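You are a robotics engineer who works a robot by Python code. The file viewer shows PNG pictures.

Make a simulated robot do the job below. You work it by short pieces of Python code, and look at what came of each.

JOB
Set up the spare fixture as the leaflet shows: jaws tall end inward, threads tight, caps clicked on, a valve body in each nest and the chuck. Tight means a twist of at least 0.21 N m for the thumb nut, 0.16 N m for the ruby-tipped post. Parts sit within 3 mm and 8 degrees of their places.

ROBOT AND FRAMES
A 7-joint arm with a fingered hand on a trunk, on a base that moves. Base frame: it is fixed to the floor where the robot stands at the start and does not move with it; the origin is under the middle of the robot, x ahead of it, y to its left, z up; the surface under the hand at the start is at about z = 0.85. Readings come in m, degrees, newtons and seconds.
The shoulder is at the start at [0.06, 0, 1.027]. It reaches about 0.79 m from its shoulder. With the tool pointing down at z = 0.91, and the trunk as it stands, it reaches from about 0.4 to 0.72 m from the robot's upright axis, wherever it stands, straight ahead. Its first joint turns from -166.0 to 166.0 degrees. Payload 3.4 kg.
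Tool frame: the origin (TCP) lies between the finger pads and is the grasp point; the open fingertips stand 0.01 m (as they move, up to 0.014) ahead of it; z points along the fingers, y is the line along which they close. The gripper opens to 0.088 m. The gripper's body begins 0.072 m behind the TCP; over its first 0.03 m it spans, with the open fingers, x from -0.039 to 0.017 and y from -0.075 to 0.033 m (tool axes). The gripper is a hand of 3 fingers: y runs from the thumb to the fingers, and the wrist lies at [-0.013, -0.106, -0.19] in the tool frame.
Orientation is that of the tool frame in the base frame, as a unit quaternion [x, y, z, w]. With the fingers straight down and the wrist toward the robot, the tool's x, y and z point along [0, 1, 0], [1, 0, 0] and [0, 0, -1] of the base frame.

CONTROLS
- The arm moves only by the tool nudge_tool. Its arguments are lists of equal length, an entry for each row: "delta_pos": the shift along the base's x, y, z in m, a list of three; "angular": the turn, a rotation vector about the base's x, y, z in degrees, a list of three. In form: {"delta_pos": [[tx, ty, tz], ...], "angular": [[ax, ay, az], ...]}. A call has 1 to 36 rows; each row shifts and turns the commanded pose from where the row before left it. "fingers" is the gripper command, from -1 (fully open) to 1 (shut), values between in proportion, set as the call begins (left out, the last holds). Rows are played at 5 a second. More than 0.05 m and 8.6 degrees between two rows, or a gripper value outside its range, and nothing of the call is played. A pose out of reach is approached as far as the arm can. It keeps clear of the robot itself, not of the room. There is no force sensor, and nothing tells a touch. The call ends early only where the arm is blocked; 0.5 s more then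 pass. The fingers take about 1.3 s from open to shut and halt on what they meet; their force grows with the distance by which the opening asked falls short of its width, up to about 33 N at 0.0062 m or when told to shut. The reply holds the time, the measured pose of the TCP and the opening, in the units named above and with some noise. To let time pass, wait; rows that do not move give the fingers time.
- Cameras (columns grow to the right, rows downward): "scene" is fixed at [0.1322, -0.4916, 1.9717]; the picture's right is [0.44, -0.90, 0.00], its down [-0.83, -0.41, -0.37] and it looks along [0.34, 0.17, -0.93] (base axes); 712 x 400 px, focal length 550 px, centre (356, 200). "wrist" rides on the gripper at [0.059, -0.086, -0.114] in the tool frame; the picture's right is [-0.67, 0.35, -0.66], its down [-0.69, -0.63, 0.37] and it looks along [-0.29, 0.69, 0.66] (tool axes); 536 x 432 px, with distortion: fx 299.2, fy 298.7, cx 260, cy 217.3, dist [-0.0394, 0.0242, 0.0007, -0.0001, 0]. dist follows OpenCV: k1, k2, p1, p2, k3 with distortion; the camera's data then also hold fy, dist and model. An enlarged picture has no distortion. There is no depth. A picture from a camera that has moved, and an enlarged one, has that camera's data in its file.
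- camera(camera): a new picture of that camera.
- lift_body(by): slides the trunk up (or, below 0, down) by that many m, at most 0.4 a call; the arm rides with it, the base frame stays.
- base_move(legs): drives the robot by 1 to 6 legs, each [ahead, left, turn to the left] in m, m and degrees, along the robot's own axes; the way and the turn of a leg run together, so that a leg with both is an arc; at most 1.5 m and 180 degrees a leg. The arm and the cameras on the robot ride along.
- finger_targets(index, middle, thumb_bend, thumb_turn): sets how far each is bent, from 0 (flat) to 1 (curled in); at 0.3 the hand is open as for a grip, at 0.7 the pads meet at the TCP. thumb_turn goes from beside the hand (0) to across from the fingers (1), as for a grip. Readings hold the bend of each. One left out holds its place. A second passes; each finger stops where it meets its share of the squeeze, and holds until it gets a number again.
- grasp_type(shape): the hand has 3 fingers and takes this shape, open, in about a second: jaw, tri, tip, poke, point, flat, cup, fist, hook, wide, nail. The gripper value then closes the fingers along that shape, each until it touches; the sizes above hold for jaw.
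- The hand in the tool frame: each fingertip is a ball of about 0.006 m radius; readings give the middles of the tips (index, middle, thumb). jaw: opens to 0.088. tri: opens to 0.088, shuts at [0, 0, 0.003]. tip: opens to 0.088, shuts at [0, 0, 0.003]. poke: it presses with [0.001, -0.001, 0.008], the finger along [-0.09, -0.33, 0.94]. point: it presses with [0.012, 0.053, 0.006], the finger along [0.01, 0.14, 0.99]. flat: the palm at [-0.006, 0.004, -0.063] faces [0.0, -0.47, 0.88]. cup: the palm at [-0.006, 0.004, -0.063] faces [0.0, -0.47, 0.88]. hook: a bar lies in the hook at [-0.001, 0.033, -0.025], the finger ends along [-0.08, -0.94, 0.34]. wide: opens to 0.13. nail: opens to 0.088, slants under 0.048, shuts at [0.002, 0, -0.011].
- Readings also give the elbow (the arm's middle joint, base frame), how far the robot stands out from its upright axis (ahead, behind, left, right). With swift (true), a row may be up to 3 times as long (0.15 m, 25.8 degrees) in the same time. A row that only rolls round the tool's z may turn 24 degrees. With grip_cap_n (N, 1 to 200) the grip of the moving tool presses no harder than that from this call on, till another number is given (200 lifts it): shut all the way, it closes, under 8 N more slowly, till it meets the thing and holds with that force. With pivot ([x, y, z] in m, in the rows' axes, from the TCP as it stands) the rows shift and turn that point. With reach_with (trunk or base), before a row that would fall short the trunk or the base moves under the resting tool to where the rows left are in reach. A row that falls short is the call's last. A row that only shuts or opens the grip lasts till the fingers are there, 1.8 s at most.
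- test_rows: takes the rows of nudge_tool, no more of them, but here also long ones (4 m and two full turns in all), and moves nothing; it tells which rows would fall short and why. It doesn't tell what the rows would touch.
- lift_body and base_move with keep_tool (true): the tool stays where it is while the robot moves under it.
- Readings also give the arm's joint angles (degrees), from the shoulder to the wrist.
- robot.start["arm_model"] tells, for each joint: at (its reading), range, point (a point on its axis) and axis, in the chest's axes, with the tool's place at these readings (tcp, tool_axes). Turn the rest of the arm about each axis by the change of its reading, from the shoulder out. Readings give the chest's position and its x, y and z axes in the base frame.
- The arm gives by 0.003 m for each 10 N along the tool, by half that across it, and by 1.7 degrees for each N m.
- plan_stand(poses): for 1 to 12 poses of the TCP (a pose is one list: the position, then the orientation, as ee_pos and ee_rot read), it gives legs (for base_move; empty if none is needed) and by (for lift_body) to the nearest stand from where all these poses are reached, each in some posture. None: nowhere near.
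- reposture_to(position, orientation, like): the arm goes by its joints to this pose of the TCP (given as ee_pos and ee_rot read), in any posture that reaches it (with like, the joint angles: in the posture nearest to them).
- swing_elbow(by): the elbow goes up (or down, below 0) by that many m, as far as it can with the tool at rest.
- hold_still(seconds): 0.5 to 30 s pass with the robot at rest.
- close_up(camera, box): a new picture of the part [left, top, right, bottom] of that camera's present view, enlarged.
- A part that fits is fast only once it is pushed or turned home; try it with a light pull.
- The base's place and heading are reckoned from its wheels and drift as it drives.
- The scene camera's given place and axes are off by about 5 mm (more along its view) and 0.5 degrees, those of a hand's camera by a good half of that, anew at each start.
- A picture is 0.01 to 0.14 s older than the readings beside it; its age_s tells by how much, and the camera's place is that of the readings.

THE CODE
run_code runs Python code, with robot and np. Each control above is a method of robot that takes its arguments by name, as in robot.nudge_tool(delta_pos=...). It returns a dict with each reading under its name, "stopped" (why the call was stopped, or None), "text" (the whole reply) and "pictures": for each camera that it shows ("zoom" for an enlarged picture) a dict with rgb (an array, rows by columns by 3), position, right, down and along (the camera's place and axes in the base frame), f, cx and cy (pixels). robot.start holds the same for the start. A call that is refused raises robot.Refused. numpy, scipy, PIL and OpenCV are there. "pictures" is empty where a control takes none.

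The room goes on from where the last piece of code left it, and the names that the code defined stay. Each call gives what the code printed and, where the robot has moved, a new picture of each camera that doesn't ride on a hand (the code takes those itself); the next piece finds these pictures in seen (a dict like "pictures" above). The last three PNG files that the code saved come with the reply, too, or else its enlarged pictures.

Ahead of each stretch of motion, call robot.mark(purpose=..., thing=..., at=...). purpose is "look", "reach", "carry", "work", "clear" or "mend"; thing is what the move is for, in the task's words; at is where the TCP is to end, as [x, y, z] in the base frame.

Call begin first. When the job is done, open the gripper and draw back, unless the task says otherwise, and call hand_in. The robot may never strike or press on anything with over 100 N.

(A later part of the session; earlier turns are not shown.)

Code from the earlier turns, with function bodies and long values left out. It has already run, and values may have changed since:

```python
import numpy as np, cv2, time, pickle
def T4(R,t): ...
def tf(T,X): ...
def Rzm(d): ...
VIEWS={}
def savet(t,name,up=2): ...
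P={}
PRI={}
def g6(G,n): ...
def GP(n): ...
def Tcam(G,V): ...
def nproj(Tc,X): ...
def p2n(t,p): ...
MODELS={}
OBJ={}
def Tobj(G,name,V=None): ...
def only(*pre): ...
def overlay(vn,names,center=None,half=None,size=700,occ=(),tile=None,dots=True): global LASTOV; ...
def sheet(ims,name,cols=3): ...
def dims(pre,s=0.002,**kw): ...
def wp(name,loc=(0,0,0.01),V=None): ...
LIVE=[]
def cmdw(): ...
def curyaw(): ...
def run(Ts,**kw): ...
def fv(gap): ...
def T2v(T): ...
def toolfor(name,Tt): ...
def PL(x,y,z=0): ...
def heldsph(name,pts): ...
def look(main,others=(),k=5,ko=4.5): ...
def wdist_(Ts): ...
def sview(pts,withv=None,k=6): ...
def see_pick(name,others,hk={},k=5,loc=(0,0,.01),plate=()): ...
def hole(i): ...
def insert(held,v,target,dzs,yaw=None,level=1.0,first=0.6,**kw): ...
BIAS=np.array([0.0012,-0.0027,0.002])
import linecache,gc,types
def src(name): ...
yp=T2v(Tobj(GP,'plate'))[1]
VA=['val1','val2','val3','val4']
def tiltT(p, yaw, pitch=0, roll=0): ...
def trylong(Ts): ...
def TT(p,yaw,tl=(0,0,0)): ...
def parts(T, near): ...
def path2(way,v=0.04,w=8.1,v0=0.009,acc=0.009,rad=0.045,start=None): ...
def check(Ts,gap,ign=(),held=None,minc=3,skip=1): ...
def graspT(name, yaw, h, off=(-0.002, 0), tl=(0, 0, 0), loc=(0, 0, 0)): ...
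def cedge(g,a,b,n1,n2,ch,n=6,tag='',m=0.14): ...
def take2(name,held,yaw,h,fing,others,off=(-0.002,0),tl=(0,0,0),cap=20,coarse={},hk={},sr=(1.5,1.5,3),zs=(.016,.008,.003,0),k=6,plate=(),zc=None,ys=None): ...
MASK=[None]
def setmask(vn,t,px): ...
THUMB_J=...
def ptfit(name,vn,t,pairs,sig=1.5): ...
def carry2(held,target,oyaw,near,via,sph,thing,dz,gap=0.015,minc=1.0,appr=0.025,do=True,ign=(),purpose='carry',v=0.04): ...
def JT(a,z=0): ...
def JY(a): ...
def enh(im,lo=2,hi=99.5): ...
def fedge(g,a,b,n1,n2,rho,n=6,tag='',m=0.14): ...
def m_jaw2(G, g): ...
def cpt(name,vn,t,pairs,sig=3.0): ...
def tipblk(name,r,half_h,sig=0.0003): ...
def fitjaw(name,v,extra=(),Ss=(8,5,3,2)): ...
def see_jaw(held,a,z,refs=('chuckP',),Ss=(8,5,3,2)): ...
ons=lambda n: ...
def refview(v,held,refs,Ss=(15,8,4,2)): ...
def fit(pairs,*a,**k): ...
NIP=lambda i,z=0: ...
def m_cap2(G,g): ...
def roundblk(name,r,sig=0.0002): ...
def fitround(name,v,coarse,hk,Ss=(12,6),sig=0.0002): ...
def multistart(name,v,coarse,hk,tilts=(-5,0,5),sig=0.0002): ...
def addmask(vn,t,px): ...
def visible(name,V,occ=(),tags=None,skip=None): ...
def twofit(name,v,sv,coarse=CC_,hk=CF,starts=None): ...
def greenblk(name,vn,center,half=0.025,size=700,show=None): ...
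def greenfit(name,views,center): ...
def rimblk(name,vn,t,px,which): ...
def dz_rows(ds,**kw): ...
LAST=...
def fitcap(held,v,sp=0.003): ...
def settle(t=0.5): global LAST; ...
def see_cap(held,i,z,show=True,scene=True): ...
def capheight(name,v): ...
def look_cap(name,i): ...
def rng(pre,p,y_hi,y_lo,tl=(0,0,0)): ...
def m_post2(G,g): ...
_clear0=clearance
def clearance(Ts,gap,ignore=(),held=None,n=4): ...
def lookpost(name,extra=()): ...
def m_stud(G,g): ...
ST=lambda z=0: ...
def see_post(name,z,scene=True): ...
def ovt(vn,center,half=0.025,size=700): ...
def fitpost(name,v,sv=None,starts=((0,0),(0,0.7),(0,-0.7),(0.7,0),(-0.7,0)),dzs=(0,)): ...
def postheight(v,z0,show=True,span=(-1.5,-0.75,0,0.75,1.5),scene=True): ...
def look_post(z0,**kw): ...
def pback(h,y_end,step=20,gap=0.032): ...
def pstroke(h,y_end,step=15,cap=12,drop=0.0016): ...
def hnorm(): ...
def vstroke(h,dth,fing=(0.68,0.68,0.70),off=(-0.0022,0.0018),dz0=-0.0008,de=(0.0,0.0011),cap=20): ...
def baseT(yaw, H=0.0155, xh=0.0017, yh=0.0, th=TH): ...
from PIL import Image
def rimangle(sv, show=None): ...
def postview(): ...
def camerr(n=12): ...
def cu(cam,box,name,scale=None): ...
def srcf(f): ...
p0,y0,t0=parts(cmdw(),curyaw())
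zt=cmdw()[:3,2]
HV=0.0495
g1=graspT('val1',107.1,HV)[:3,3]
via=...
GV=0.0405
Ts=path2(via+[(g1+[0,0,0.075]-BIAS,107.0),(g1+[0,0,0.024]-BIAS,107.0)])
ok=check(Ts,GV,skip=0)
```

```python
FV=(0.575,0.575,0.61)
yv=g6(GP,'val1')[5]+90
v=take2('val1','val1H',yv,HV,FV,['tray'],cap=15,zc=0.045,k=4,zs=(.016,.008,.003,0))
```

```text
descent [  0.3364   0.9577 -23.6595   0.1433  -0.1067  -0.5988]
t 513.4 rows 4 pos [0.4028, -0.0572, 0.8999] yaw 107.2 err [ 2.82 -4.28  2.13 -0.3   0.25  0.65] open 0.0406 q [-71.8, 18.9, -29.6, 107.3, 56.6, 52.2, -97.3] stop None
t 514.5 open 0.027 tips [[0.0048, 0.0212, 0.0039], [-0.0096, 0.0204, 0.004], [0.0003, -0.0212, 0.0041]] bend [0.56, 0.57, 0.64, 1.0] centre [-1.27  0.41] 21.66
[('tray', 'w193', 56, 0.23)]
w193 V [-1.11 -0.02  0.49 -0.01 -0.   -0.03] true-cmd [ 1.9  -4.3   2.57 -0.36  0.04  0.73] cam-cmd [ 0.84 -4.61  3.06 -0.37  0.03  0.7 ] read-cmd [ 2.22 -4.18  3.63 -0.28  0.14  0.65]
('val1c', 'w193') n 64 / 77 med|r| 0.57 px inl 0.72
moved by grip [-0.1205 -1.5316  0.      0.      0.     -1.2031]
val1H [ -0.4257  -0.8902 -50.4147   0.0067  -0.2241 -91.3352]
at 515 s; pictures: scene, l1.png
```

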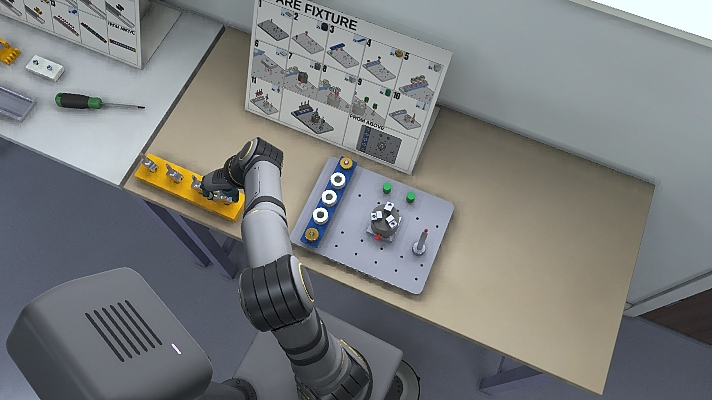

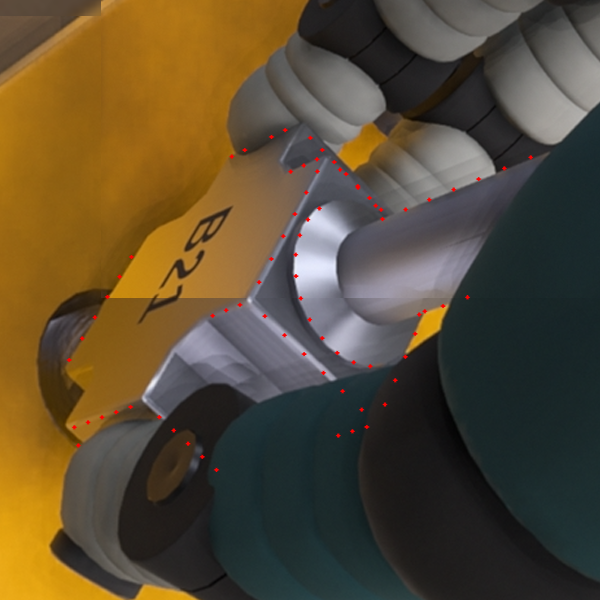

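```python
VS=[(0,0,0.008,0.008),(0,0,0.02,0.008),(0,0,0.045,0.019)]
CT=wp('chuckP',(0,0,P['c2.h'])); print(CT,yp)
p=cmdw()[:3,3]; y=curyaw()
tgt=CT+[0,0,0.021+0.004]
via=[(p+[0,0,0.055],y),(np.r_[p[0]+0.03,p[1]-0.09,1.02],y-4),(np.r_[CT[0]-0.012,CT[1]+0.05,1.025],94)]
Tt=toolfor('val1H',T4(Rzm(yp),tgt)); g,yy,tl=parts(Tt,90); print(g,yy,tl)
Ts=path2(via+[(g-BIAS+[0,0,0.022],yy,tl),(g-BIAS,yy,tl)],v0=0.007,acc=0.007)
print([np.round((T[:3,3]-p)*1000,1).tolist() for T in Ts[:5]])
print(clearance(Ts[3:],0.028,held=heldsph('val1H',VS),n=6)); ok=check(Ts,0.028,ign=('tray',),held=heldsph('val1H',VS),minc=1.5); print(ok)
```

```text
[ 0.5079 -0.38    0.9234] 3.0287846339098174
[ 0.507  -0.3794  0.9988] 94.36395366230886 [-0.0067  0.2241  0.    ]
[[0.0, 0.0, 6.7], [0.0, 0.0, 20.1], [0.4, -1.2, 40.1], [4.3, -13.0, 63.4], [12.7, -38.2, 83.6]]
[('jawC', (3.7, 12.0, 47)), ('jawB', (6.0, 12.0, 47)), ('jawA', (6.5, 12.0, 47)), ('chuckP', (15.6, 12.0, 47)), ('tray', (38.8, 0.0, 47)), ('val2', (38.9, 0.0, 14))]
[('jawC', (3.7, 14.0, 47)), ('jawB', (6.0, 14.0, 47)), ('jawA', (6.5, 14.0, 47)), ('val2', (6.9, 0.0, 18)), ('chuckP', (15.6, 14.0, 47))] 0.39 0.407
16 every row is in reach
True
at 515 s; pictures: scene
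```

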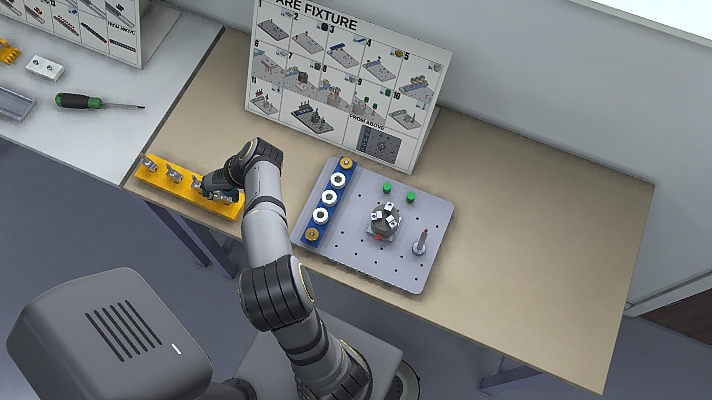

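```python
robot.mark(purpose='carry',thing='first valve body into the chuck',at=list(map(float,g-[0,0,0.03])))
r=run(Ts); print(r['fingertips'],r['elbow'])
v=look(CT+[0,0,0.028],[CT+[0,0,0.06],CT+[0,0,0.005],PL(.045,-.04),PL(.06,.0),PL(-.05,.02),PL(.04,.04),hole(1),hole(0)],k=5)
prs=refview(v,'val1H',['chuckP','jawA','jawB','jawC','nestA','nestB','nestC'])
savet(VIEWS[v]['tiles'][0],'l1.png',1.8)
sv=sview([CT+[0,0,0.035]],v) if False else None
sheet([overlay(v,['val1H','jawA','jawB','jawC'],size=900,center=CT+[0,0,0.045],half=0.04,occ=['val1H'])],'l2.png')
src('sview'); src('setmask'); src('visible'); src('fit'); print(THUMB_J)
```

```text
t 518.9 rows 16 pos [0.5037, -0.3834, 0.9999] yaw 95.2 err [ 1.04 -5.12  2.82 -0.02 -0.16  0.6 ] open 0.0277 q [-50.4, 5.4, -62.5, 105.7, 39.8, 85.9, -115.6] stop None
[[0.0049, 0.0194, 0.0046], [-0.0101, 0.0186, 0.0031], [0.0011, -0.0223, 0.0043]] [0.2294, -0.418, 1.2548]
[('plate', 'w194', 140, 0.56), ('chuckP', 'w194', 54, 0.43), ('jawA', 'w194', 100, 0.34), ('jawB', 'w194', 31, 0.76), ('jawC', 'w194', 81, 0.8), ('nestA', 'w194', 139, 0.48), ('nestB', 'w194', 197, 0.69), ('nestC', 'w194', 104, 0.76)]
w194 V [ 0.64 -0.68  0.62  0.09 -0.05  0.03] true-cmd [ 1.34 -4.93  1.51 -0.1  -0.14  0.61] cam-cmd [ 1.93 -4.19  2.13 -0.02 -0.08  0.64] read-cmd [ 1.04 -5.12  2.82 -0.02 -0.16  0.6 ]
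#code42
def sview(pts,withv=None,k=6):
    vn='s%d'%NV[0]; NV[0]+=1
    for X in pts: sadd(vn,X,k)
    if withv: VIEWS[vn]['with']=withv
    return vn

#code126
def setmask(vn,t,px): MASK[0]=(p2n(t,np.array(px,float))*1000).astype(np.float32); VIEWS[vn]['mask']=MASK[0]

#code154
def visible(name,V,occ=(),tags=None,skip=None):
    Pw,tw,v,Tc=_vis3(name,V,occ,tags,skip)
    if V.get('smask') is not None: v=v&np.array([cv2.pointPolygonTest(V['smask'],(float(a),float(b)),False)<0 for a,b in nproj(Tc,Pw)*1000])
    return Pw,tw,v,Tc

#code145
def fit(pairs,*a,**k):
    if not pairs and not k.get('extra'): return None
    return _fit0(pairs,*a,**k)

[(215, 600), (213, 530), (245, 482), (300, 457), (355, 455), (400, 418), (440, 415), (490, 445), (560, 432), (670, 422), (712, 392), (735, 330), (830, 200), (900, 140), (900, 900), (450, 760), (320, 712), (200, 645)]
at 519 s; pictures: scene, l1.png, l2.png
```

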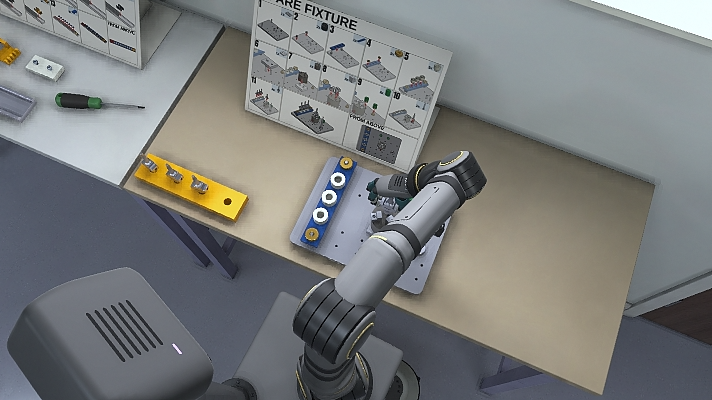

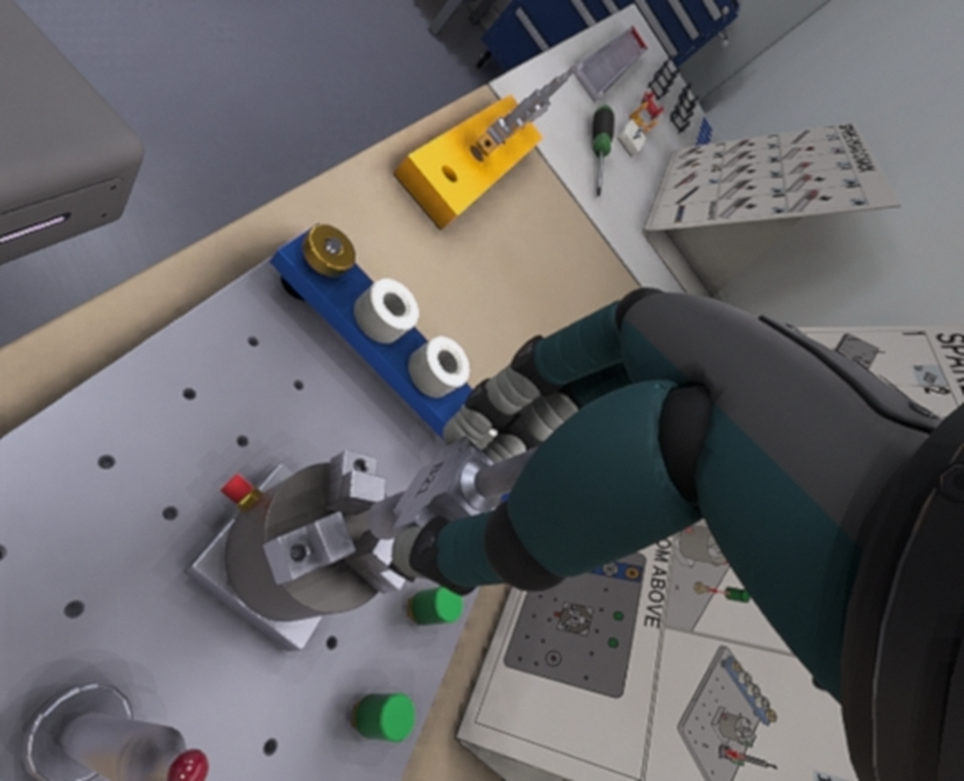

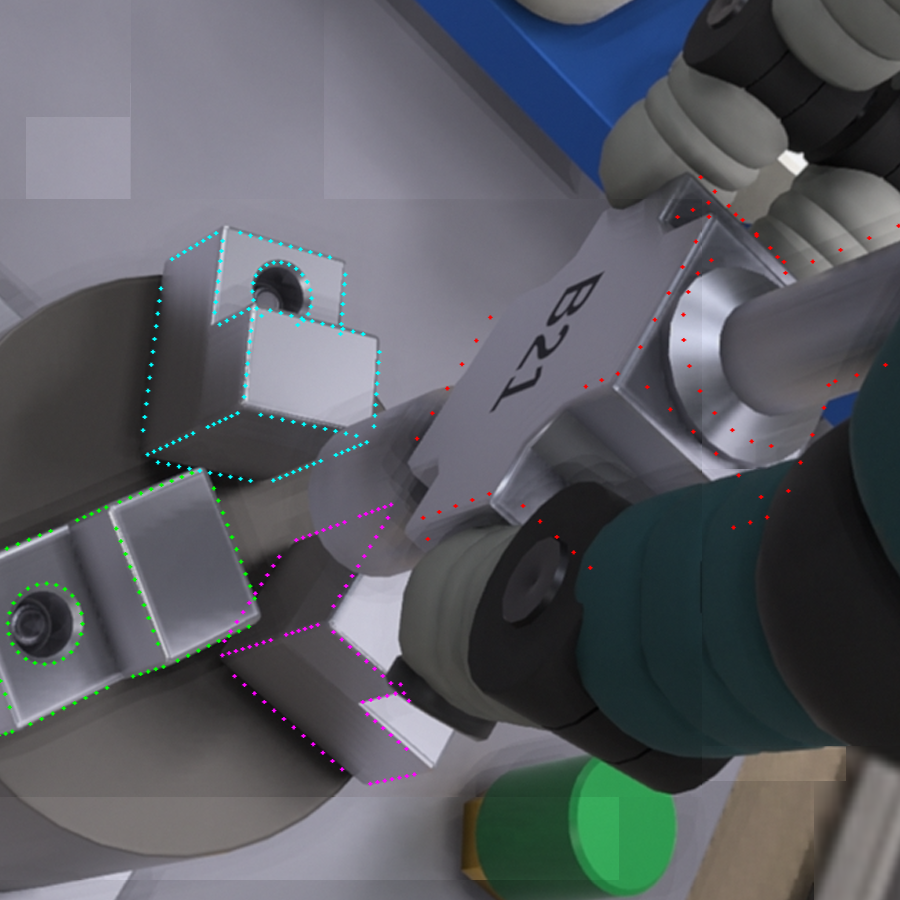

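```python
settle()
v=look(CT+[0,0,0.032],[CT+[0,0,0.065],CT+[0,0,0.085],CT+[0,0,0.005],PL(.045,-.04),PL(.06,.0),PL(-.05,.02),PL(-.05,-.04),PL(-.02,-.09),PL(.02,-.09),hole(-1),hole(0)],k=6,ko=5)
prs=refview(v,'val1H',['chuckP','jawA','jawB','jawC','nestC','nestB'])
im=overlay(v,[],size=1000,center=CT+[0,0,0.055],half=0.032); tV=dict(LASTOV)
src('enh'); src('ptfit'); src('cpt'); src('tipblk'); src('fedge')
Image.fromarray(np.clip((im.astype(float)-40)*1.7,0,255).astype(np.uint8)).save('l1.png')
sv=sview([CT+[0,0,0.045]],v)
sheet([overlay(sv,['val1H'],size=700,center=CT+[0,0,0.055],half=0.05)],'l2.png')
```

```text
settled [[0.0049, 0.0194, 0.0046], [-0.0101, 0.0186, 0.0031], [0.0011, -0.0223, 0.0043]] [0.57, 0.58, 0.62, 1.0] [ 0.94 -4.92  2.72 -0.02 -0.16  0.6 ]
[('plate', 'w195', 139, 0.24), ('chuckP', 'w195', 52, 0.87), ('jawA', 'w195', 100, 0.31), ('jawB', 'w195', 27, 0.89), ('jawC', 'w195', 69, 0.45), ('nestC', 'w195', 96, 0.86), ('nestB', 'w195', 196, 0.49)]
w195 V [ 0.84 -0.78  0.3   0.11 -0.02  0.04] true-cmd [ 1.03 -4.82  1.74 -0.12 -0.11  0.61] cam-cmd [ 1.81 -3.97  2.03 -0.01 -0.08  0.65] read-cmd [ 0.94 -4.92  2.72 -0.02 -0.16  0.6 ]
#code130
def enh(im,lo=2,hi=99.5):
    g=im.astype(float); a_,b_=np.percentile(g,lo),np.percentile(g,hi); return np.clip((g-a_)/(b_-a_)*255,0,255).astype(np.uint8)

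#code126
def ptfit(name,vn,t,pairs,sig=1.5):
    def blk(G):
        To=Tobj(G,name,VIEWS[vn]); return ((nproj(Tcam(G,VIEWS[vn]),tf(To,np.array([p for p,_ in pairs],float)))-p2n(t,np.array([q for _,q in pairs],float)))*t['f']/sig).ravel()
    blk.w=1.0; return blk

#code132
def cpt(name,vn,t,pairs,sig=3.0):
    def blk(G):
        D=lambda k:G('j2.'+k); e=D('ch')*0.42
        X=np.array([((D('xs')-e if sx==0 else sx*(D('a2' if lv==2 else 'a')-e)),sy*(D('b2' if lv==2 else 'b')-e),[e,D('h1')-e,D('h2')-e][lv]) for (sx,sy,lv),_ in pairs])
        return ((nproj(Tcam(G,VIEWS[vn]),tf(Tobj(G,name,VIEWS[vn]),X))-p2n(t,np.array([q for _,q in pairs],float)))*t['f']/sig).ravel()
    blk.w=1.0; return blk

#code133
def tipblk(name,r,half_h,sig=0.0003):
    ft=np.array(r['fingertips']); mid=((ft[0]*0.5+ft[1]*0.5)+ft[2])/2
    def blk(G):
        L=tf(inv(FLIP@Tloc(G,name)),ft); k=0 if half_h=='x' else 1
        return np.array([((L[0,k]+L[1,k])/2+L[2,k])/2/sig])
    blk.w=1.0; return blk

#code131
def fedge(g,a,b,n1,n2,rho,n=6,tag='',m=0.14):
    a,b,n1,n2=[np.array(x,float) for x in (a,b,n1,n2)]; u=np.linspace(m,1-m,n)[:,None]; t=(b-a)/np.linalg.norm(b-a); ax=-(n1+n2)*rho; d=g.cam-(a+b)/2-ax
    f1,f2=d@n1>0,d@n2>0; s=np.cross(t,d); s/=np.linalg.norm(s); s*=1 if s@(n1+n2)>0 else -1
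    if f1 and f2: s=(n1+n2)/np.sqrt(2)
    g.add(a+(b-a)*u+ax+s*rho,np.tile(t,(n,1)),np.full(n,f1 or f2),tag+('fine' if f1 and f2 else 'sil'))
at 519 s; pictures: scene, l1.png, l2.png
```

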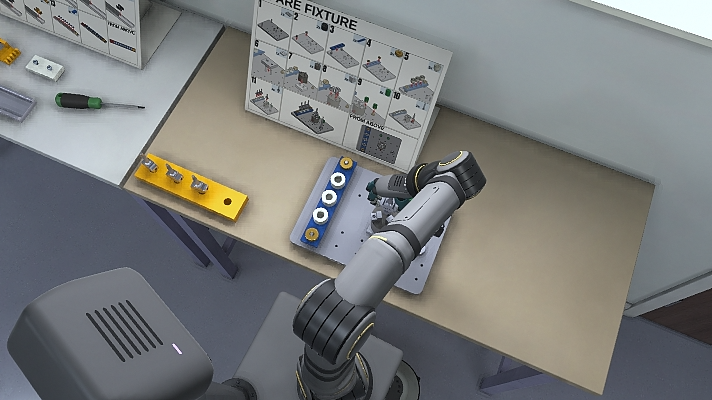

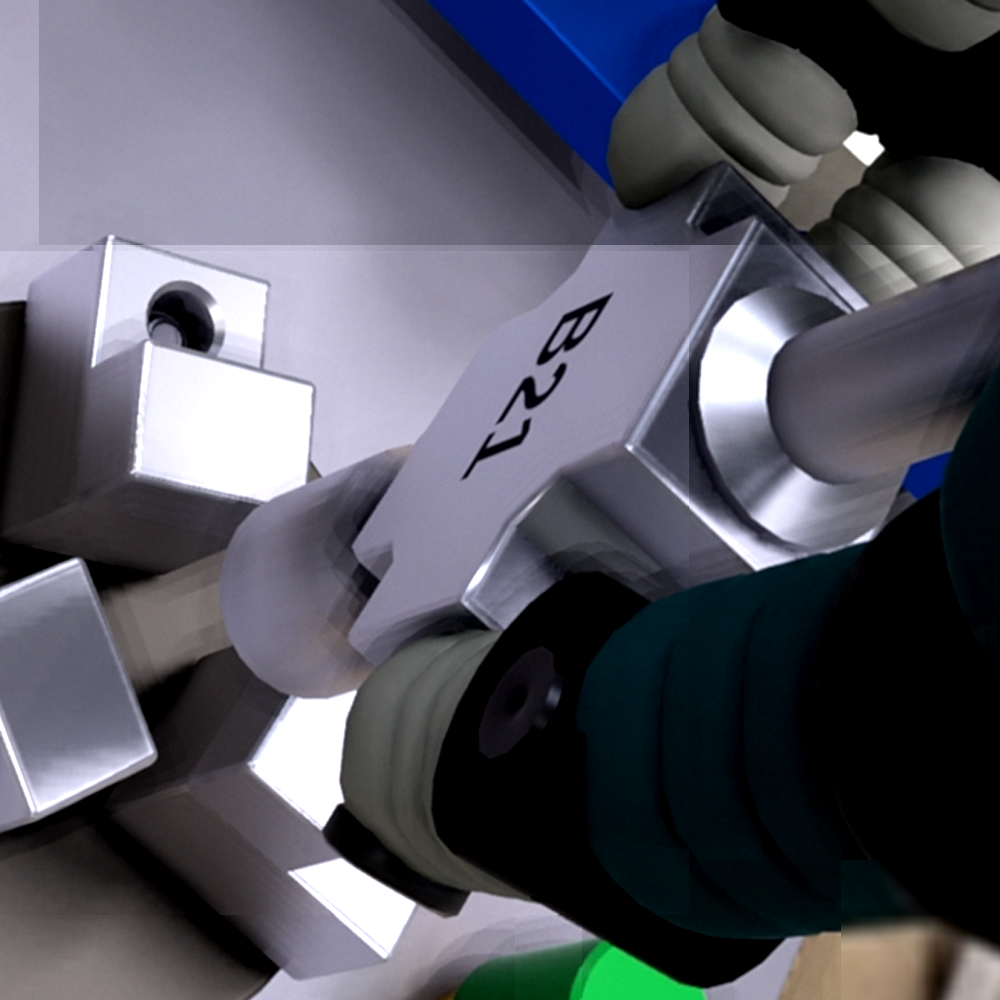

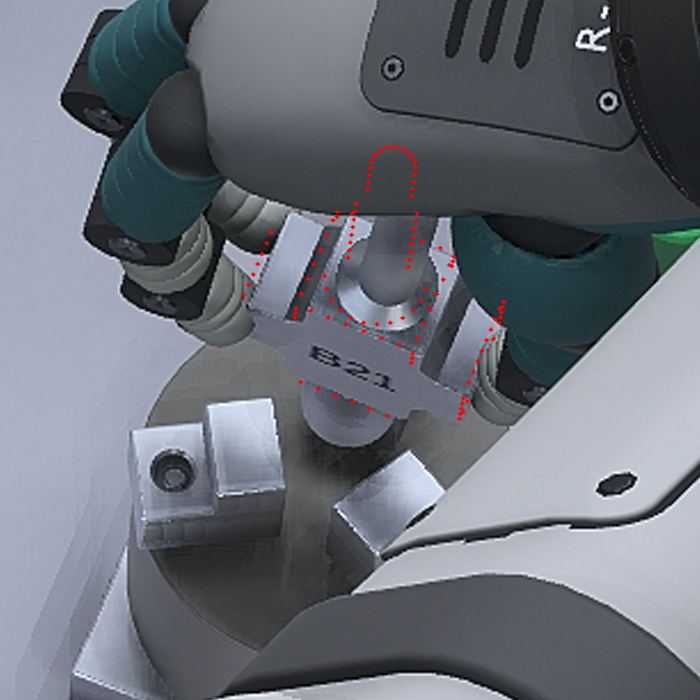

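```python
src('par'); src('par6'); src('Geo'); src('_fit0'); src('dims'); src('addmask')
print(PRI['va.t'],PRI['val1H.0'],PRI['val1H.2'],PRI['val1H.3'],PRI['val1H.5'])
```

```text
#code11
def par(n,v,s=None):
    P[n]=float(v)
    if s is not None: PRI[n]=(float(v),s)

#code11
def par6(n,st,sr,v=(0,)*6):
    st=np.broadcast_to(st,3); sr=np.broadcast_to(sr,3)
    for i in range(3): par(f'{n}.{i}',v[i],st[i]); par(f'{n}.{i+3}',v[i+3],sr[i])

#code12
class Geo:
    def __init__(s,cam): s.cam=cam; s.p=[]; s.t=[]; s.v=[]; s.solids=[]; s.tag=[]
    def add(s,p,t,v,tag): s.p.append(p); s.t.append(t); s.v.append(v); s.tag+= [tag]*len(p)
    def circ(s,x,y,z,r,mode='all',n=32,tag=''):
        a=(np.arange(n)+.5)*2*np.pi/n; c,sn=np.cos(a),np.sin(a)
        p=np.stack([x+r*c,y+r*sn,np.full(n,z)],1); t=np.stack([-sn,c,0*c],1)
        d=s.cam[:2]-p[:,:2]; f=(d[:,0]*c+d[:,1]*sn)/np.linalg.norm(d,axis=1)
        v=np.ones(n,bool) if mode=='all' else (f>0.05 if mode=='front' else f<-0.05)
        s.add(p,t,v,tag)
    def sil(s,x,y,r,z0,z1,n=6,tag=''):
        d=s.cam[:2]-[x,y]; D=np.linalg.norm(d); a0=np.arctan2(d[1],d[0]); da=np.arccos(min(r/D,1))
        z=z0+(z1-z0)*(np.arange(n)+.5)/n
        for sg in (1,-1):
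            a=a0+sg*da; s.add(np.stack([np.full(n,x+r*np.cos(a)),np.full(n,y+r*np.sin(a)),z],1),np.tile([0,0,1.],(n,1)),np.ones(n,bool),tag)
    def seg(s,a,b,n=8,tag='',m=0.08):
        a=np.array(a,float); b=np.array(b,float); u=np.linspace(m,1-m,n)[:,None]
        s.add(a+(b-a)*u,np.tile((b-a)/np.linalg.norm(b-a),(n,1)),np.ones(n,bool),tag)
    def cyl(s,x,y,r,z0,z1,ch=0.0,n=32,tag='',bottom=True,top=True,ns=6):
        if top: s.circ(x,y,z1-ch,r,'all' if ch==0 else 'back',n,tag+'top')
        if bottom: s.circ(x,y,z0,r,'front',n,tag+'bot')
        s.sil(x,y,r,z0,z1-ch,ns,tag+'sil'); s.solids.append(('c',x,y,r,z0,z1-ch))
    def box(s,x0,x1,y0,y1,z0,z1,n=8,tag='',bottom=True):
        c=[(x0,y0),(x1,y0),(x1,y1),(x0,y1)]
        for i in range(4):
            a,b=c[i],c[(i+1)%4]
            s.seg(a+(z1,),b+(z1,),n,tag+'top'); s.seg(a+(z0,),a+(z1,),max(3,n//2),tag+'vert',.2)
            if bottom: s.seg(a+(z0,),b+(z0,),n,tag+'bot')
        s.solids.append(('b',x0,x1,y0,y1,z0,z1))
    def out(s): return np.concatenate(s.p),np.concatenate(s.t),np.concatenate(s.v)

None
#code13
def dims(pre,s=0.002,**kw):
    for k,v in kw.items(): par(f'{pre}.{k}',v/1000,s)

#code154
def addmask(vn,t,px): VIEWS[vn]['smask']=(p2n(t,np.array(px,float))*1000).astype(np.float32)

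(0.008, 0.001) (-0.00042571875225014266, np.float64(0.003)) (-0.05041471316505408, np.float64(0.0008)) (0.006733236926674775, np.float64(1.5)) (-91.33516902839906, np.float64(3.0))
at 519 s; pictures: none, as the robot has not moved
```

```python
dims('vb',0.003,rf=7.0,zf=6.0,zg=21.0)
def m_valve2(G,g):
    D=lambda k:G('va.'+k); t,b,w,zt,w1,w0,zb=D('t'),D('b'),D('w'),D('zt'),D('w1'),D('w0'),D('zb'); rf,zf=G('vb.rf'),G('vb.zf')
    g.cyl(0,0,D('r2'),D('zs')+.002,D('H'),ch=0.0005,n=24,ns=4,tag='tip',bottom=False)
    g.cyl(0,0,D('r1'),zt+.005,D('zs')-.001,top=False,bottom=False,ns=14,tag='stem')
    g.circ(0,0,D('zc'),D('rc'),'front',32,'collar')
    for s in (1,-1):
        g.seg((s*t,-b,zt),(s*t,b,zt),10,'top',.12); g.seg((-t,s*b,zt),(t,s*b,zt),10,'top',.12)
        g.seg((-t,s*w,w1),(t,s*w,w1),10,'wing',.12); g.seg((-t,s*w,w0),(t,s*w,w0),8,'wingb',.12)
        g.seg((s*t,-b,zb),(s*t,b,zb),10,'bot',.12)
        for q in (1,-1):
            g.seg((q*t,s*w,w0),(q*t,s*w,w1),6,'wingv',.15); g.seg((q*t,s*b,zt-.006),(q*t,s*b,zt),4,'topv',.2)
    g.circ(0,0,zf,rf,'front',48,'foot'); g.sil(0,0,rf,zf,G('vb.zg'),10,'foots')
    g.solids+=[('b',-t,t,-b,b,zb,zt),('b',-t,t,-w,w,w0+.0005,w1-.001),('c',0,0,.0045,.02,zb),('c',0,0,rf-.0002,zf+.0002,G('vb.zg'))]
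MODELS['valve2']=m_valve2
OBJ['val1H']['model']='valve2'
def vpt(name,vn,t,pairs,sig=4.0):
    def blk(G):
        D=lambda k:G('va.'+k)
        X=np.array([(-D('t'),s*D('b' if lv in('zt','zb') else 'w'),D(lv)) for (s,lv),_ in pairs])
        return ((nproj(Tcam(G,VIEWS[vn]),tf(Tobj(G,name,VIEWS[vn]),X))-p2n(t,np.array([q for _,q in pairs],float)))*t['f']/sig).ravel()
    blk.w=1.0; return blk
for j,s_ in enumerate((.003,.003,.002,4,4,4)): PRI['val1H.%d'%j]=(P['val1H.%d'%j],s_)
bV=vpt('val1H',v,tV,[((-1,'zt'),(632,445)),((1,'zt'),(753,217)),((-1,'w1'),(463,602)),((1,'w1'),(724,163)),((-1,'w0'),(348,640)),((-1,'zb'),(353,548))])
tb=tipblk('val1H',LAST,'y',0.0004)
fit([],only('val1H'),Ss=(4,),extra=[bV,tb],quiet=True); print(g6(GP,'val1H')*[1e3,1e3,1e3,1,1,1],np.round(bV(GP)*4,1),tb(GP))
THUMB_V=[(340,800),(345,710),(400,648),(470,630),(500,625),(560,572),(600,570),(655,595),(740,565),(865,538),(935,490),(950,420),(1000,340),(1400,0),(1400,1400),(420,930),(320,830)]
setmask(v,tV,THUMB_V)
sheet([overlay(v,['val1H'],size=800,center=CT+[0,0,0.055],half=0.032),overlay(sv,['val1H'],size=800,center=CT+[0,0,0.055],half=0.032)],'l2.png')
```

```text
[  0.9219  -2.3588 -50.8114  -1.0913  -2.627  -91.9082] [-2.6  1.2  8.4 -2.9  0.9 -0.5  1.  -1.9 -1.6  1.1 -4.2  4.9] [-1.1256]
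at 519 s; pictures: l2.png
```

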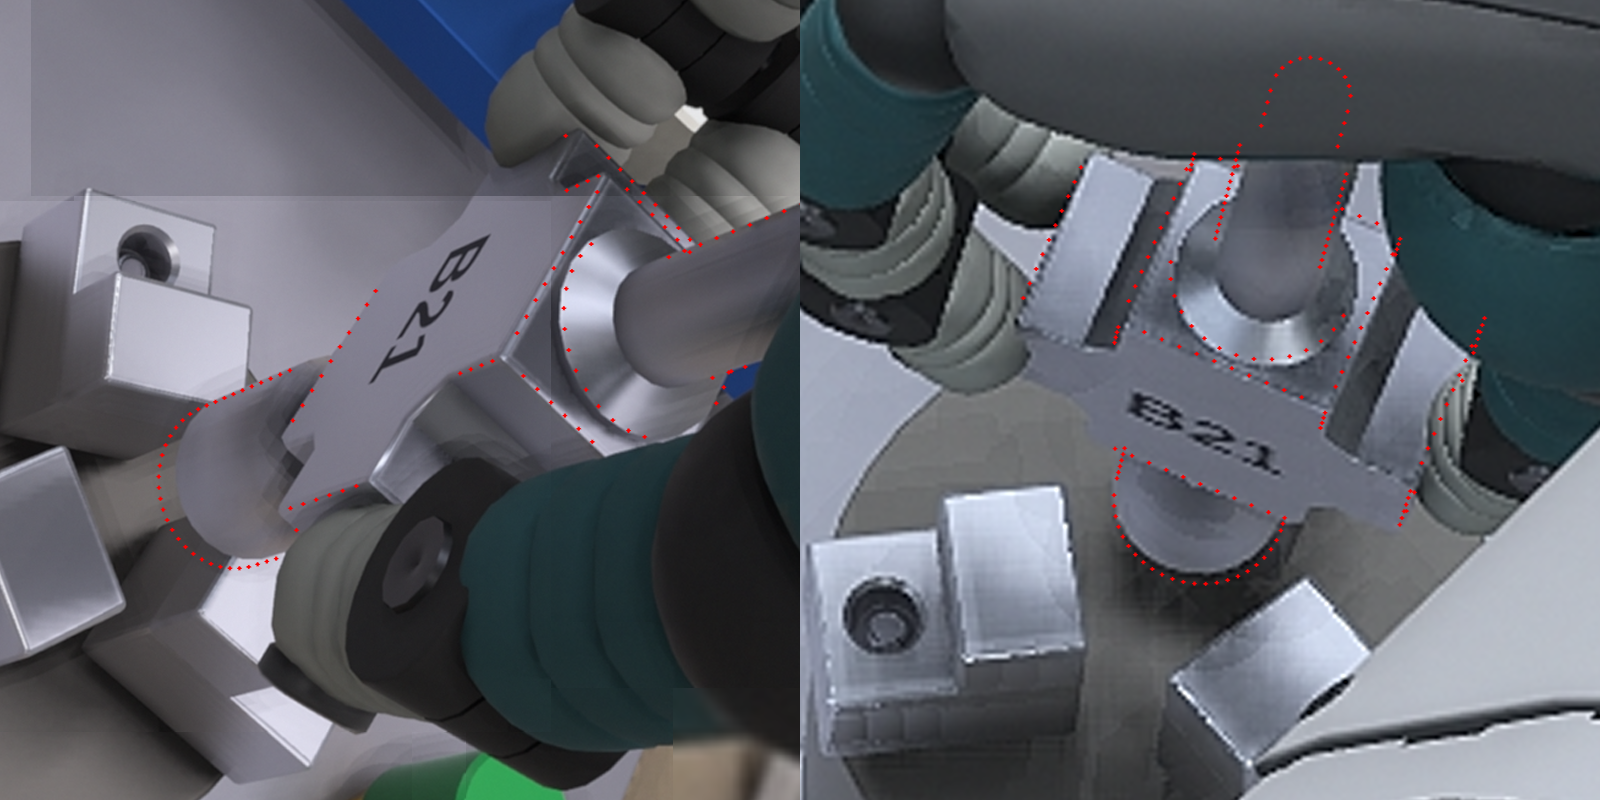

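```python
P['vb.zf']=0.009
im=overlay(sv,[],size=800,center=CT+[0,0,0.055],half=0.032); tS=dict(LASTOV)
addmask(sv,tS,[(150,-400),(1200,-400),(1200,500),(700,480),(640,440),(660,340),(595,290),(575,160),(300,160),(150,110)])
VF=dict(skip=['tip'])
prs=[('val1H',v,VF),('val1H',sv,VF)]
fit(prs,only('val1H','vb.rf','vb.zf'),Ss=(12,8,5),extra=[tb],quiet=True)
fit(prs,only('val1H','vb.rf','vb.zf','va.t','va.b','va.w','va.zb','va.w0','va.w1','va.rc','va.zc','va.r1'),Ss=(6,4,3,2),extra=[tb])
print(g6(GP,'val1H')*[1e3,1e3,1e3,1,1,1],np.round(bV(GP)*4,1),tb(GP)); print([(k,round(float(x)*1000,2)) for k,x in P.items() if k[:3] in('va.','vb.')])
To=Tobj(GP,'val1H',VIEWS[v]); print(T2v(To),(tf(To,[0,0,P['vb.zf']])-CT)*1000)
sheet([overlay(v,['val1H'],size=800,center=CT+[0,0,0.055],half=0.032),overlay(sv,['val1H','jawB','jawC'],size=800,center=CT+[0,0,0.055],half=0.032)],'l2.png')
```

```text
('val1H', 'w195') n 117 / 124 med|r| 0.16 px inl 0.97
('val1H', 's196') n 146 / 146 med|r| 0.22 px inl 0.98
[  1.2885  -2.3248 -50.3176  -1.5233  -3.4437 -91.9197] [-8.3  0.8  5.7 -4.  -7.8  1.  -0.6 -4.4 -3.1 -0.3 -4.2  1.6] [-0.4149]
[('va.t', 7.81), ('va.b', 8.63), ('va.w', 16.89), ('va.zt', 60.13), ('va.w1', 51.34), ('va.w0', 40.17), ('va.zb', 32.5), ('va.r1', 4.18), ('va.r2', 2.99), ('va.zs', 88.5), ('va.H', 101.07), ('va.zc', 61.33), ('va.rc', 7.19), ('vb.rf', 6.94), ('vb.zf', 8.25), ('vb.zg', 21.0)]
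(array([ 0.5091, -0.3804,  0.9483]), np.float64(3.0173960177923322), array([ 3.2231, -1.3607])) [ 1.0244 -0.8408 33.0654]
at 519 s; pictures: l2.png
```

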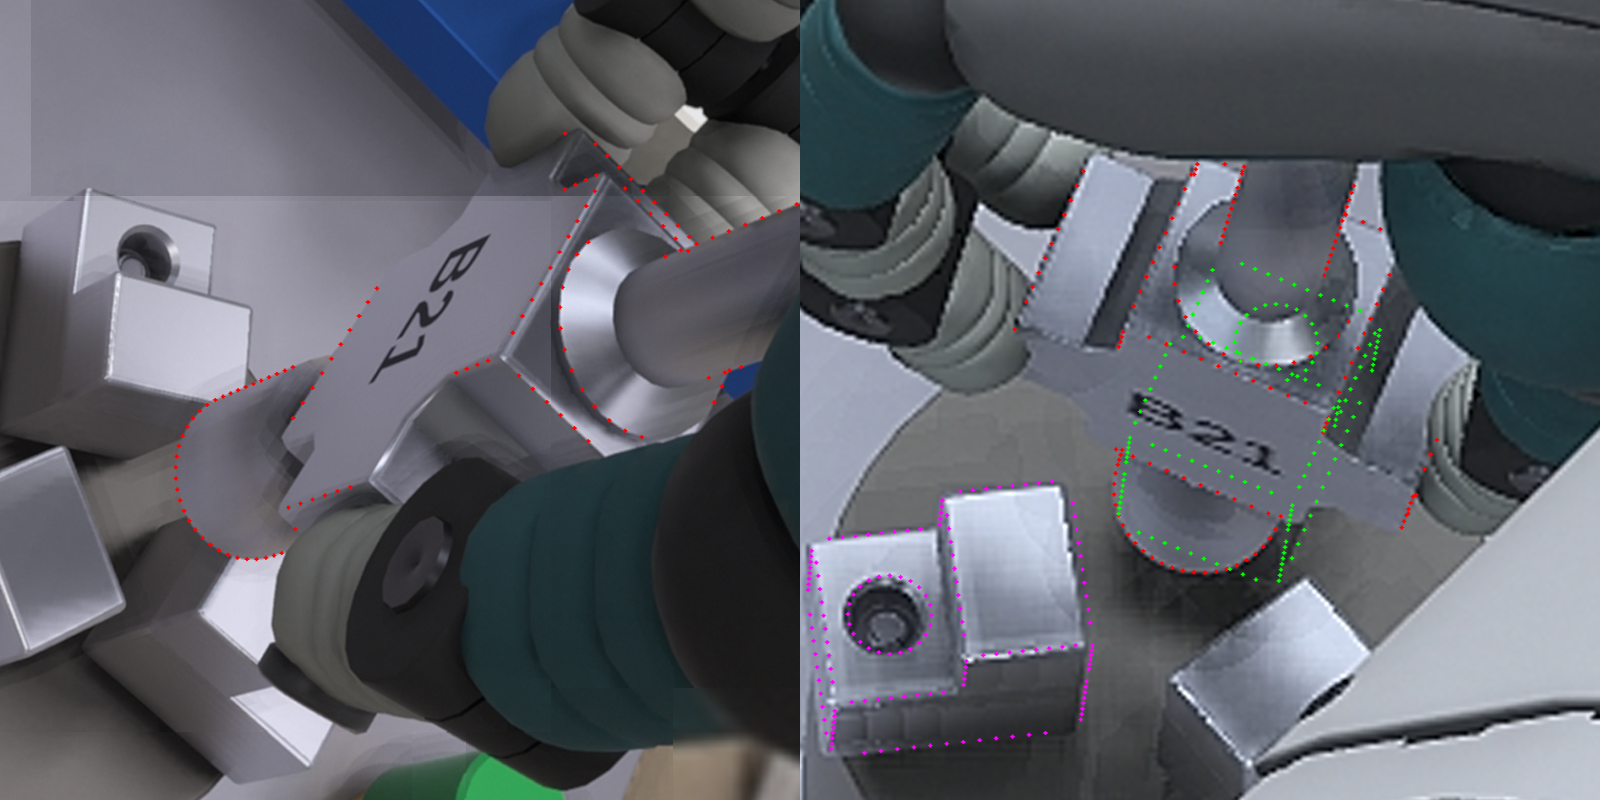

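```python
srcf(MODELS['jaw2']) if MODELS['jaw2'].__code__.co_filename in linecache.cache else src('m_jaw2')
addmask(sv,tS,[(150,-400),(1200,-400),(1200,1200),(380,1200),(455,760),(545,655),(700,490),(640,440),(660,340),(595,290),(575,160),(300,160),(150,110)])
JN=['jawA','jawB','jawC']
old={j:g6(GP,j).copy() for j in JN}
for j in JN:
    for i,s_ in ((0,.001),(1,.001),(2,0),(3,0),(4,0),(5,3)): PRI['%s.%d'%(j,i)]=(P['%s.%d'%(j,i)],s_)
occ=['val1H','chuckP']+JN
prs=[(j,v,dict(occ=occ,thr=1.5,skip=['fine'])) for j in JN]+[(j,sv,dict(occ=occ,thr=1.5,skip=['fine'])) for j in ('jawC',)]
fit(prs,only(*JN),Ss=(6,4,2))
for j in JN: print(j,(g6(GP,j)-old[j])*[1e3,1e3,1e3,1,1,1],g6(GP,j)*[1e3,1e3,1e3,1,1,1])
sheet([overlay(v,JN,size=800,center=CT+[0,0,0.015],half=0.035,occ=occ),overlay(sv,JN,size=800,center=CT+[0,0,0.015],half=0.035,occ=occ)],'l2.png')
src('place_pose')
```

```text
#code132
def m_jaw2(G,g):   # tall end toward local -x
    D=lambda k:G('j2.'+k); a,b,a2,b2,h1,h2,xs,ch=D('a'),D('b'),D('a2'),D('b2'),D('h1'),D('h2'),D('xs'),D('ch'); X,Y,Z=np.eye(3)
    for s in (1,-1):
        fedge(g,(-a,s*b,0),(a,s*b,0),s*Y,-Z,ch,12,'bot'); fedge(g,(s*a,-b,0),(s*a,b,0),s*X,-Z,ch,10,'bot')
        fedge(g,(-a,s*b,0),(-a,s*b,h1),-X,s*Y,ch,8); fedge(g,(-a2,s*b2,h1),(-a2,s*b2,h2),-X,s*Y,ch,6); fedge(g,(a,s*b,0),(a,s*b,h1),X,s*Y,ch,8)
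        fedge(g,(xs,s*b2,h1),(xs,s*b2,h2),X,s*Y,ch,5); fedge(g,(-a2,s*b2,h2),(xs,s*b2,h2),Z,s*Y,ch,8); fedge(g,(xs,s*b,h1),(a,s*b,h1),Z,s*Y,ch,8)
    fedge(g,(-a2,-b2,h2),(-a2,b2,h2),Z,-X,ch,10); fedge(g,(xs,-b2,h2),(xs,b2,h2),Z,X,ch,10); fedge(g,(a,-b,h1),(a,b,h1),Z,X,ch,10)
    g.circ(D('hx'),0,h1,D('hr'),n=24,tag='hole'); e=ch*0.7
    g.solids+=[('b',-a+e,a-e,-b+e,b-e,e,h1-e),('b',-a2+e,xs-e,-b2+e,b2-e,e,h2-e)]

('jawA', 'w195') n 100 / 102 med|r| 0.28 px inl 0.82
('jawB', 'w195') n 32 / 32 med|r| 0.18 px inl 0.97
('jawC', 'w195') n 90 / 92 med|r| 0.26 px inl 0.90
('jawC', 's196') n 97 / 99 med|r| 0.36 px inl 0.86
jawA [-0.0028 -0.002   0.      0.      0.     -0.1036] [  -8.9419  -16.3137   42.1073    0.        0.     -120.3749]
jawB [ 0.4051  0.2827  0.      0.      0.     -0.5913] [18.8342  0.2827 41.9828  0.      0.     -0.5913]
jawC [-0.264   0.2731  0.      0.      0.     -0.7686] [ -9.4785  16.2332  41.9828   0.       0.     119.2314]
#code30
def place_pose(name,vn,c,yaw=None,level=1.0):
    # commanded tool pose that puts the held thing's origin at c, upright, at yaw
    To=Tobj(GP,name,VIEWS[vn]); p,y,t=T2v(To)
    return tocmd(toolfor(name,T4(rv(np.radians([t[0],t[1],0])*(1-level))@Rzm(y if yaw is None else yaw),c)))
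at 519 s; pictures: l2.png
```

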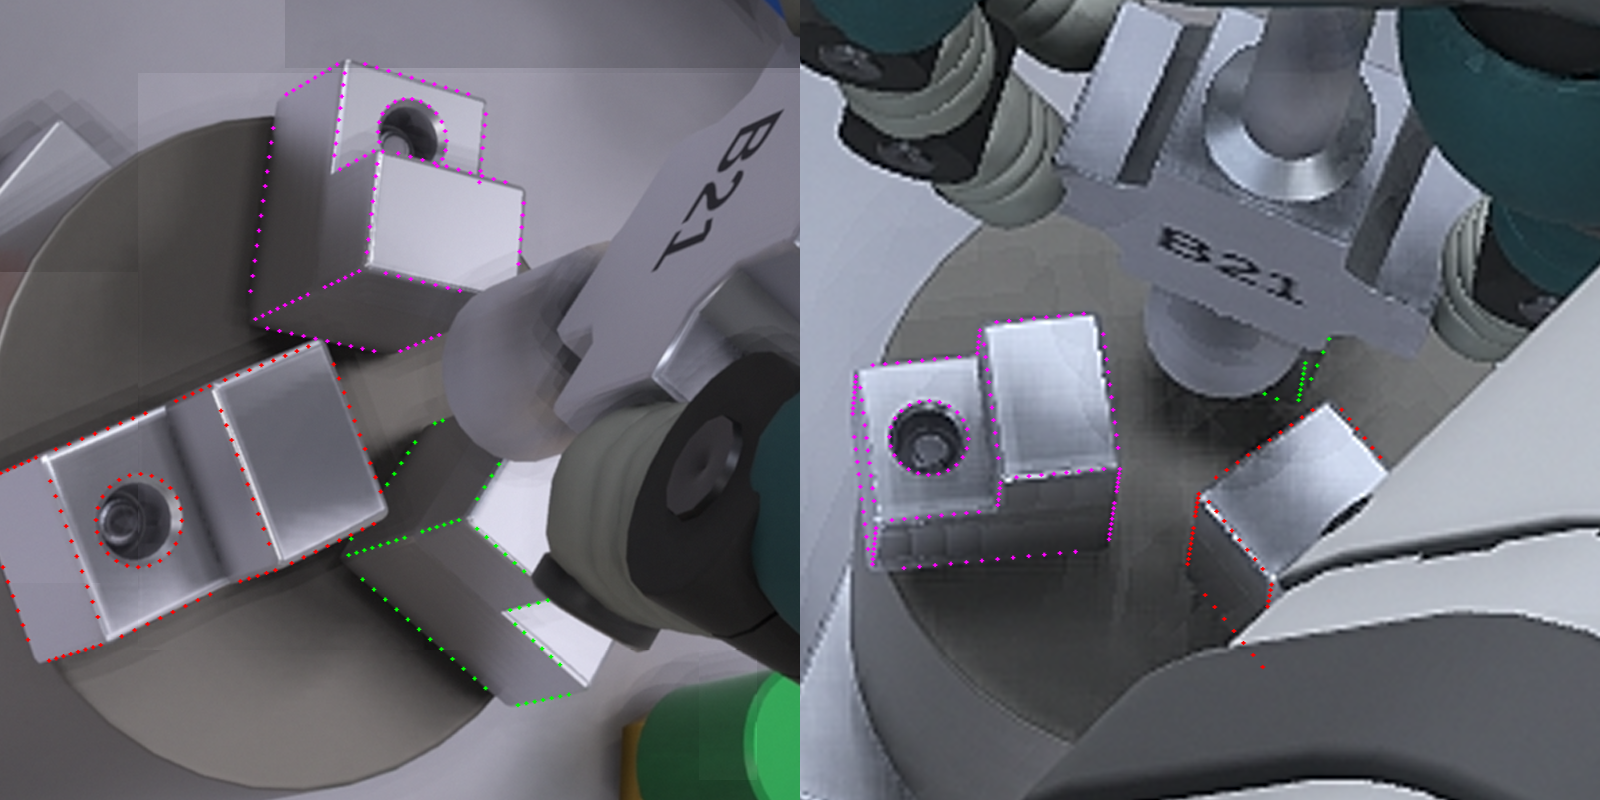

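```python
CTv=CT+Rzm(yp)@[0.00015,0.00007,0]
def see_valve(held,tgt,tiles,refs,dz,scene=True,smask=None,show=True,sig=(.0015,.0015,.0015,3,3,3),Ss=(10,6,3,2),mask=None):
    v=look(tgt+[0,0,dz+0.008],[tgt+[0,0,dz+0.04],tgt+[0,0,dz+0.06]]+list(tiles),k=6,ko=5)
    VIEWS[v]['mask']=MASK[0]
    refview(v,held,refs)
    for j,s_ in enumerate(sig): PRI['%s.%d'%(held,j)]=(P['%s.%d'%(held,j)],s_)
    o=g6(GP,held).copy(); onp=[x for x in LIVE if OBJ[x]['parent']!='table']
    prs=[(held,v,dict(skip=['tip'],occ=onp))]; sv=None
    if scene:
        sv=sview([tgt+[0,0,dz+0.03]],v)
        if smask is not None: VIEWS[sv]['smask']=smask
        prs.append((held,sv,dict(skip=['tip','stem'],occ=onp)))
    fit(prs,only(held),Ss=Ss,extra=[tipblk(held,LAST,'y',0.0005)])
    To=Tobj(GP,held,VIEWS[v]); p,y,t=T2v(To); print('in grip',np.round((g6(GP,held)-o)*[1e3,1e3,1e3,1,1,1],2)); print('foot edge - target',np.round((tf(To,[0,0,P['vb.zf']])-tgt)*1000,2),'yaw %.2f'%y,'tilt',np.round(t,2))
    if show: sheet([overlay(w,[held]+list(refs[:4]),size=750,center=tgt+[0,0,dz+0.027],half=0.036,occ=[held]+onp) for w in (v,sv) if w],'l2.png')
    return v,sv
r=insert('val1H',v,CTv,[0.021,0.0175,0.016,0.016],yaw=yp)
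CTILES=[CT+[0,0,0.005],PL(.045,-.04),PL(.06,.0),PL(-.05,.02),PL(-.05,-.04),PL(-.02,-.09),PL(.02,-.09),hole(-1)]
v,sv=see_valve('val1H',CTv,CTILES,['jawA','jawB','jawC','chuckP','nestC'],0.02,smask=VIEWS[sv]['smask'])
```

```text
t 520.4 rows 4 pos [0.5048, -0.3784, 0.9899] yaw 95.2 err [ 2.02 -3.42  1.62  0.03  0.18  0.62] open 0.0277 q [-51.1, 7.3, -61.6, 105.4, 38.5, 85.1, -113.6] stop None
[[0.0049, 0.0194, 0.0046], [-0.0101, 0.0186, 0.0031], [0.0011, -0.0223, 0.0043]]
[('plate', 'w197', 147, 0.2), ('jawA', 'w197', 100, 0.35), ('jawB', 'w197', 17, 0.25), ('jawC', 'w197', 82, 0.27), ('chuckP', 'w197', 53, 0.76), ('nestC', 'w197', 76, 1.16)]
w197 V [-0.12 -0.64 -0.21  0.06  0.13  0.04] true-cmd [ 1.35 -3.96  1.74  0.06  0.22  0.67] cam-cmd [ 1.18 -3.35  1.5   0.13  0.1   0.72] read-cmd [ 2.02 -3.42  1.62  0.03  0.18  0.62]
('val1H', 'w197') n 119 / 124 med|r| 0.19 px inl 0.92
('val1H', 's198') n 105 / 141 med|r| 0.26 px inl 0.83
in grip [-0.05 -0.    0.02  0.01  0.05  0.01]
foot edge - target [ 0.07  0.94 24.27] yaw 3.10 tilt [0.12 0.34]
at 520 s; pictures: scene, l2.png
```

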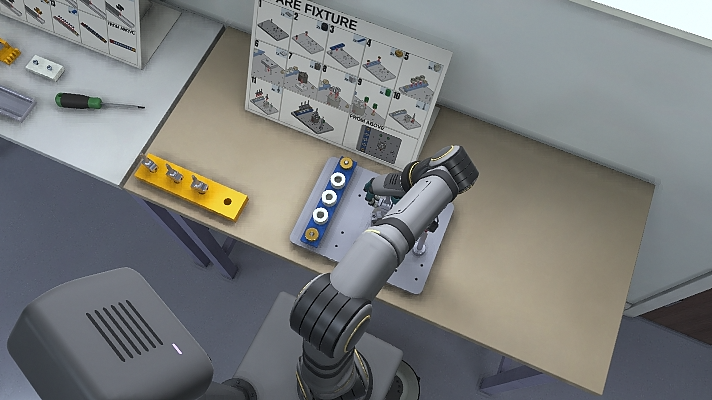

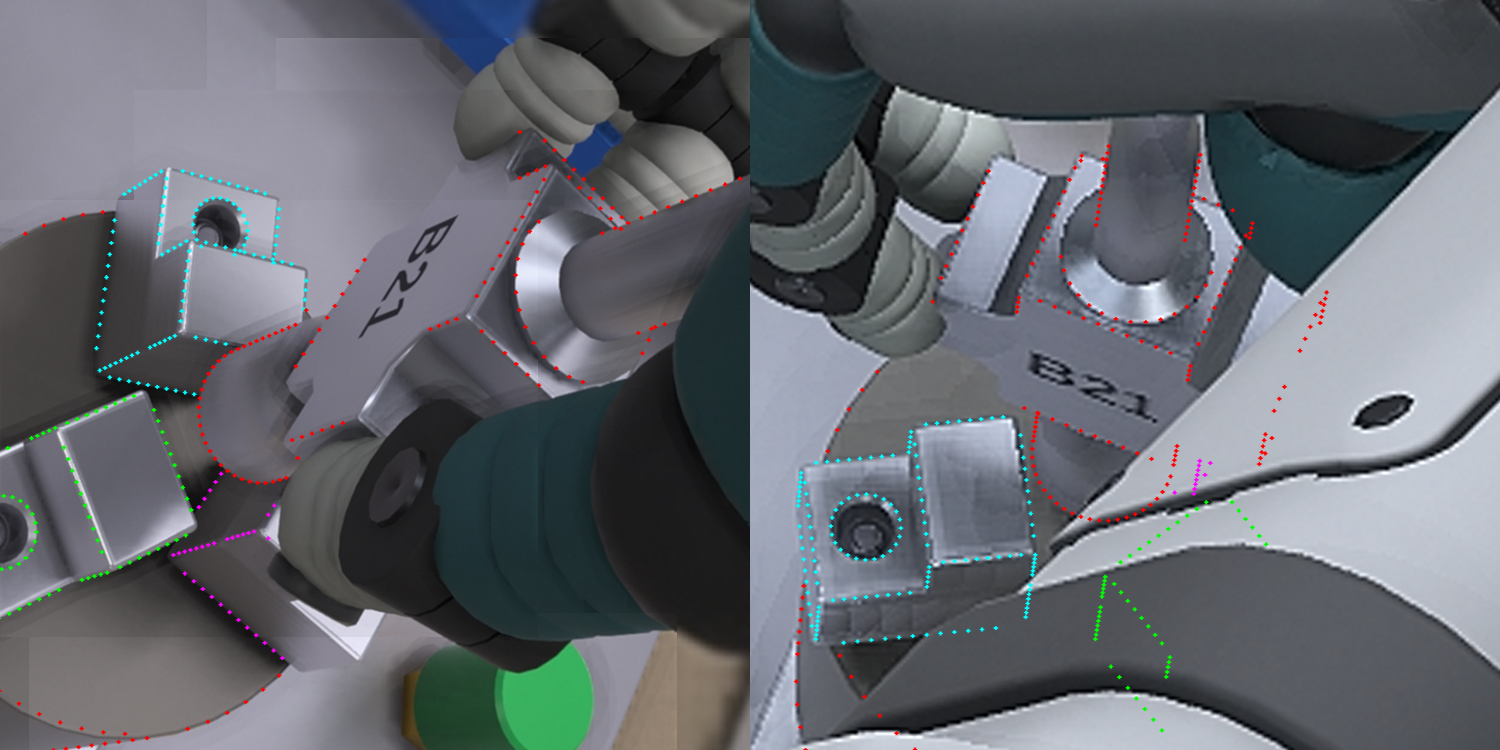

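```python
r=insert('val1H',v,CTv,[0.0152,0.012,0.006,0.0,-0.0045,-0.0072,-0.0072],yaw=yp,first=1.0)
v,sv=see_valve('val1H',CTv,CTILES,['jawA','jawB','jawC','chuckP','nestC'],0.0,scene=False)
```

```text
t 522.4 rows 7 pos [0.5048, -0.3792, 0.9679] yaw 95.2 err [ 2.32 -3.37  2.85 -0.06 -0.06  0.71] open 0.0277 q [-50.2, 8.5, -60.9, 108.8, 39.7, 81.7, -116.9] stop None
[[0.0049, 0.0194, 0.0046], [-0.0101, 0.0186, 0.0031], [0.0011, -0.0223, 0.0043]]
[('plate', 'w199', 143, 0.17), ('jawA', 'w199', 86, 0.4), ('jawC', 'w199', 72, 0.2), ('chuckP', 'w199', 43, 1.13), ('nestC', 'w199', 11, 0.83)]
w199 V [-0.25 -0.31  0.42  0.12  0.01 -0.01] true-cmd [ 1.34 -3.76  1.94 -0.07 -0.05  0.7 ] cam-cmd [ 1.09 -3.44  2.35  0.04 -0.05  0.68] read-cmd [ 2.32 -3.37  2.85 -0.06 -0.06  0.71]
('val1H', 'w199') n 90 / 93 med|r| 0.19 px inl 0.87
in grip [-0.09  0.06  0.05  0.    0.02 -0.08]
foot edge - target [0.15 0.02 1.31] yaw 2.98 tilt [-0.15 -0.27]
at 522 s; pictures: scene, l2.png
```

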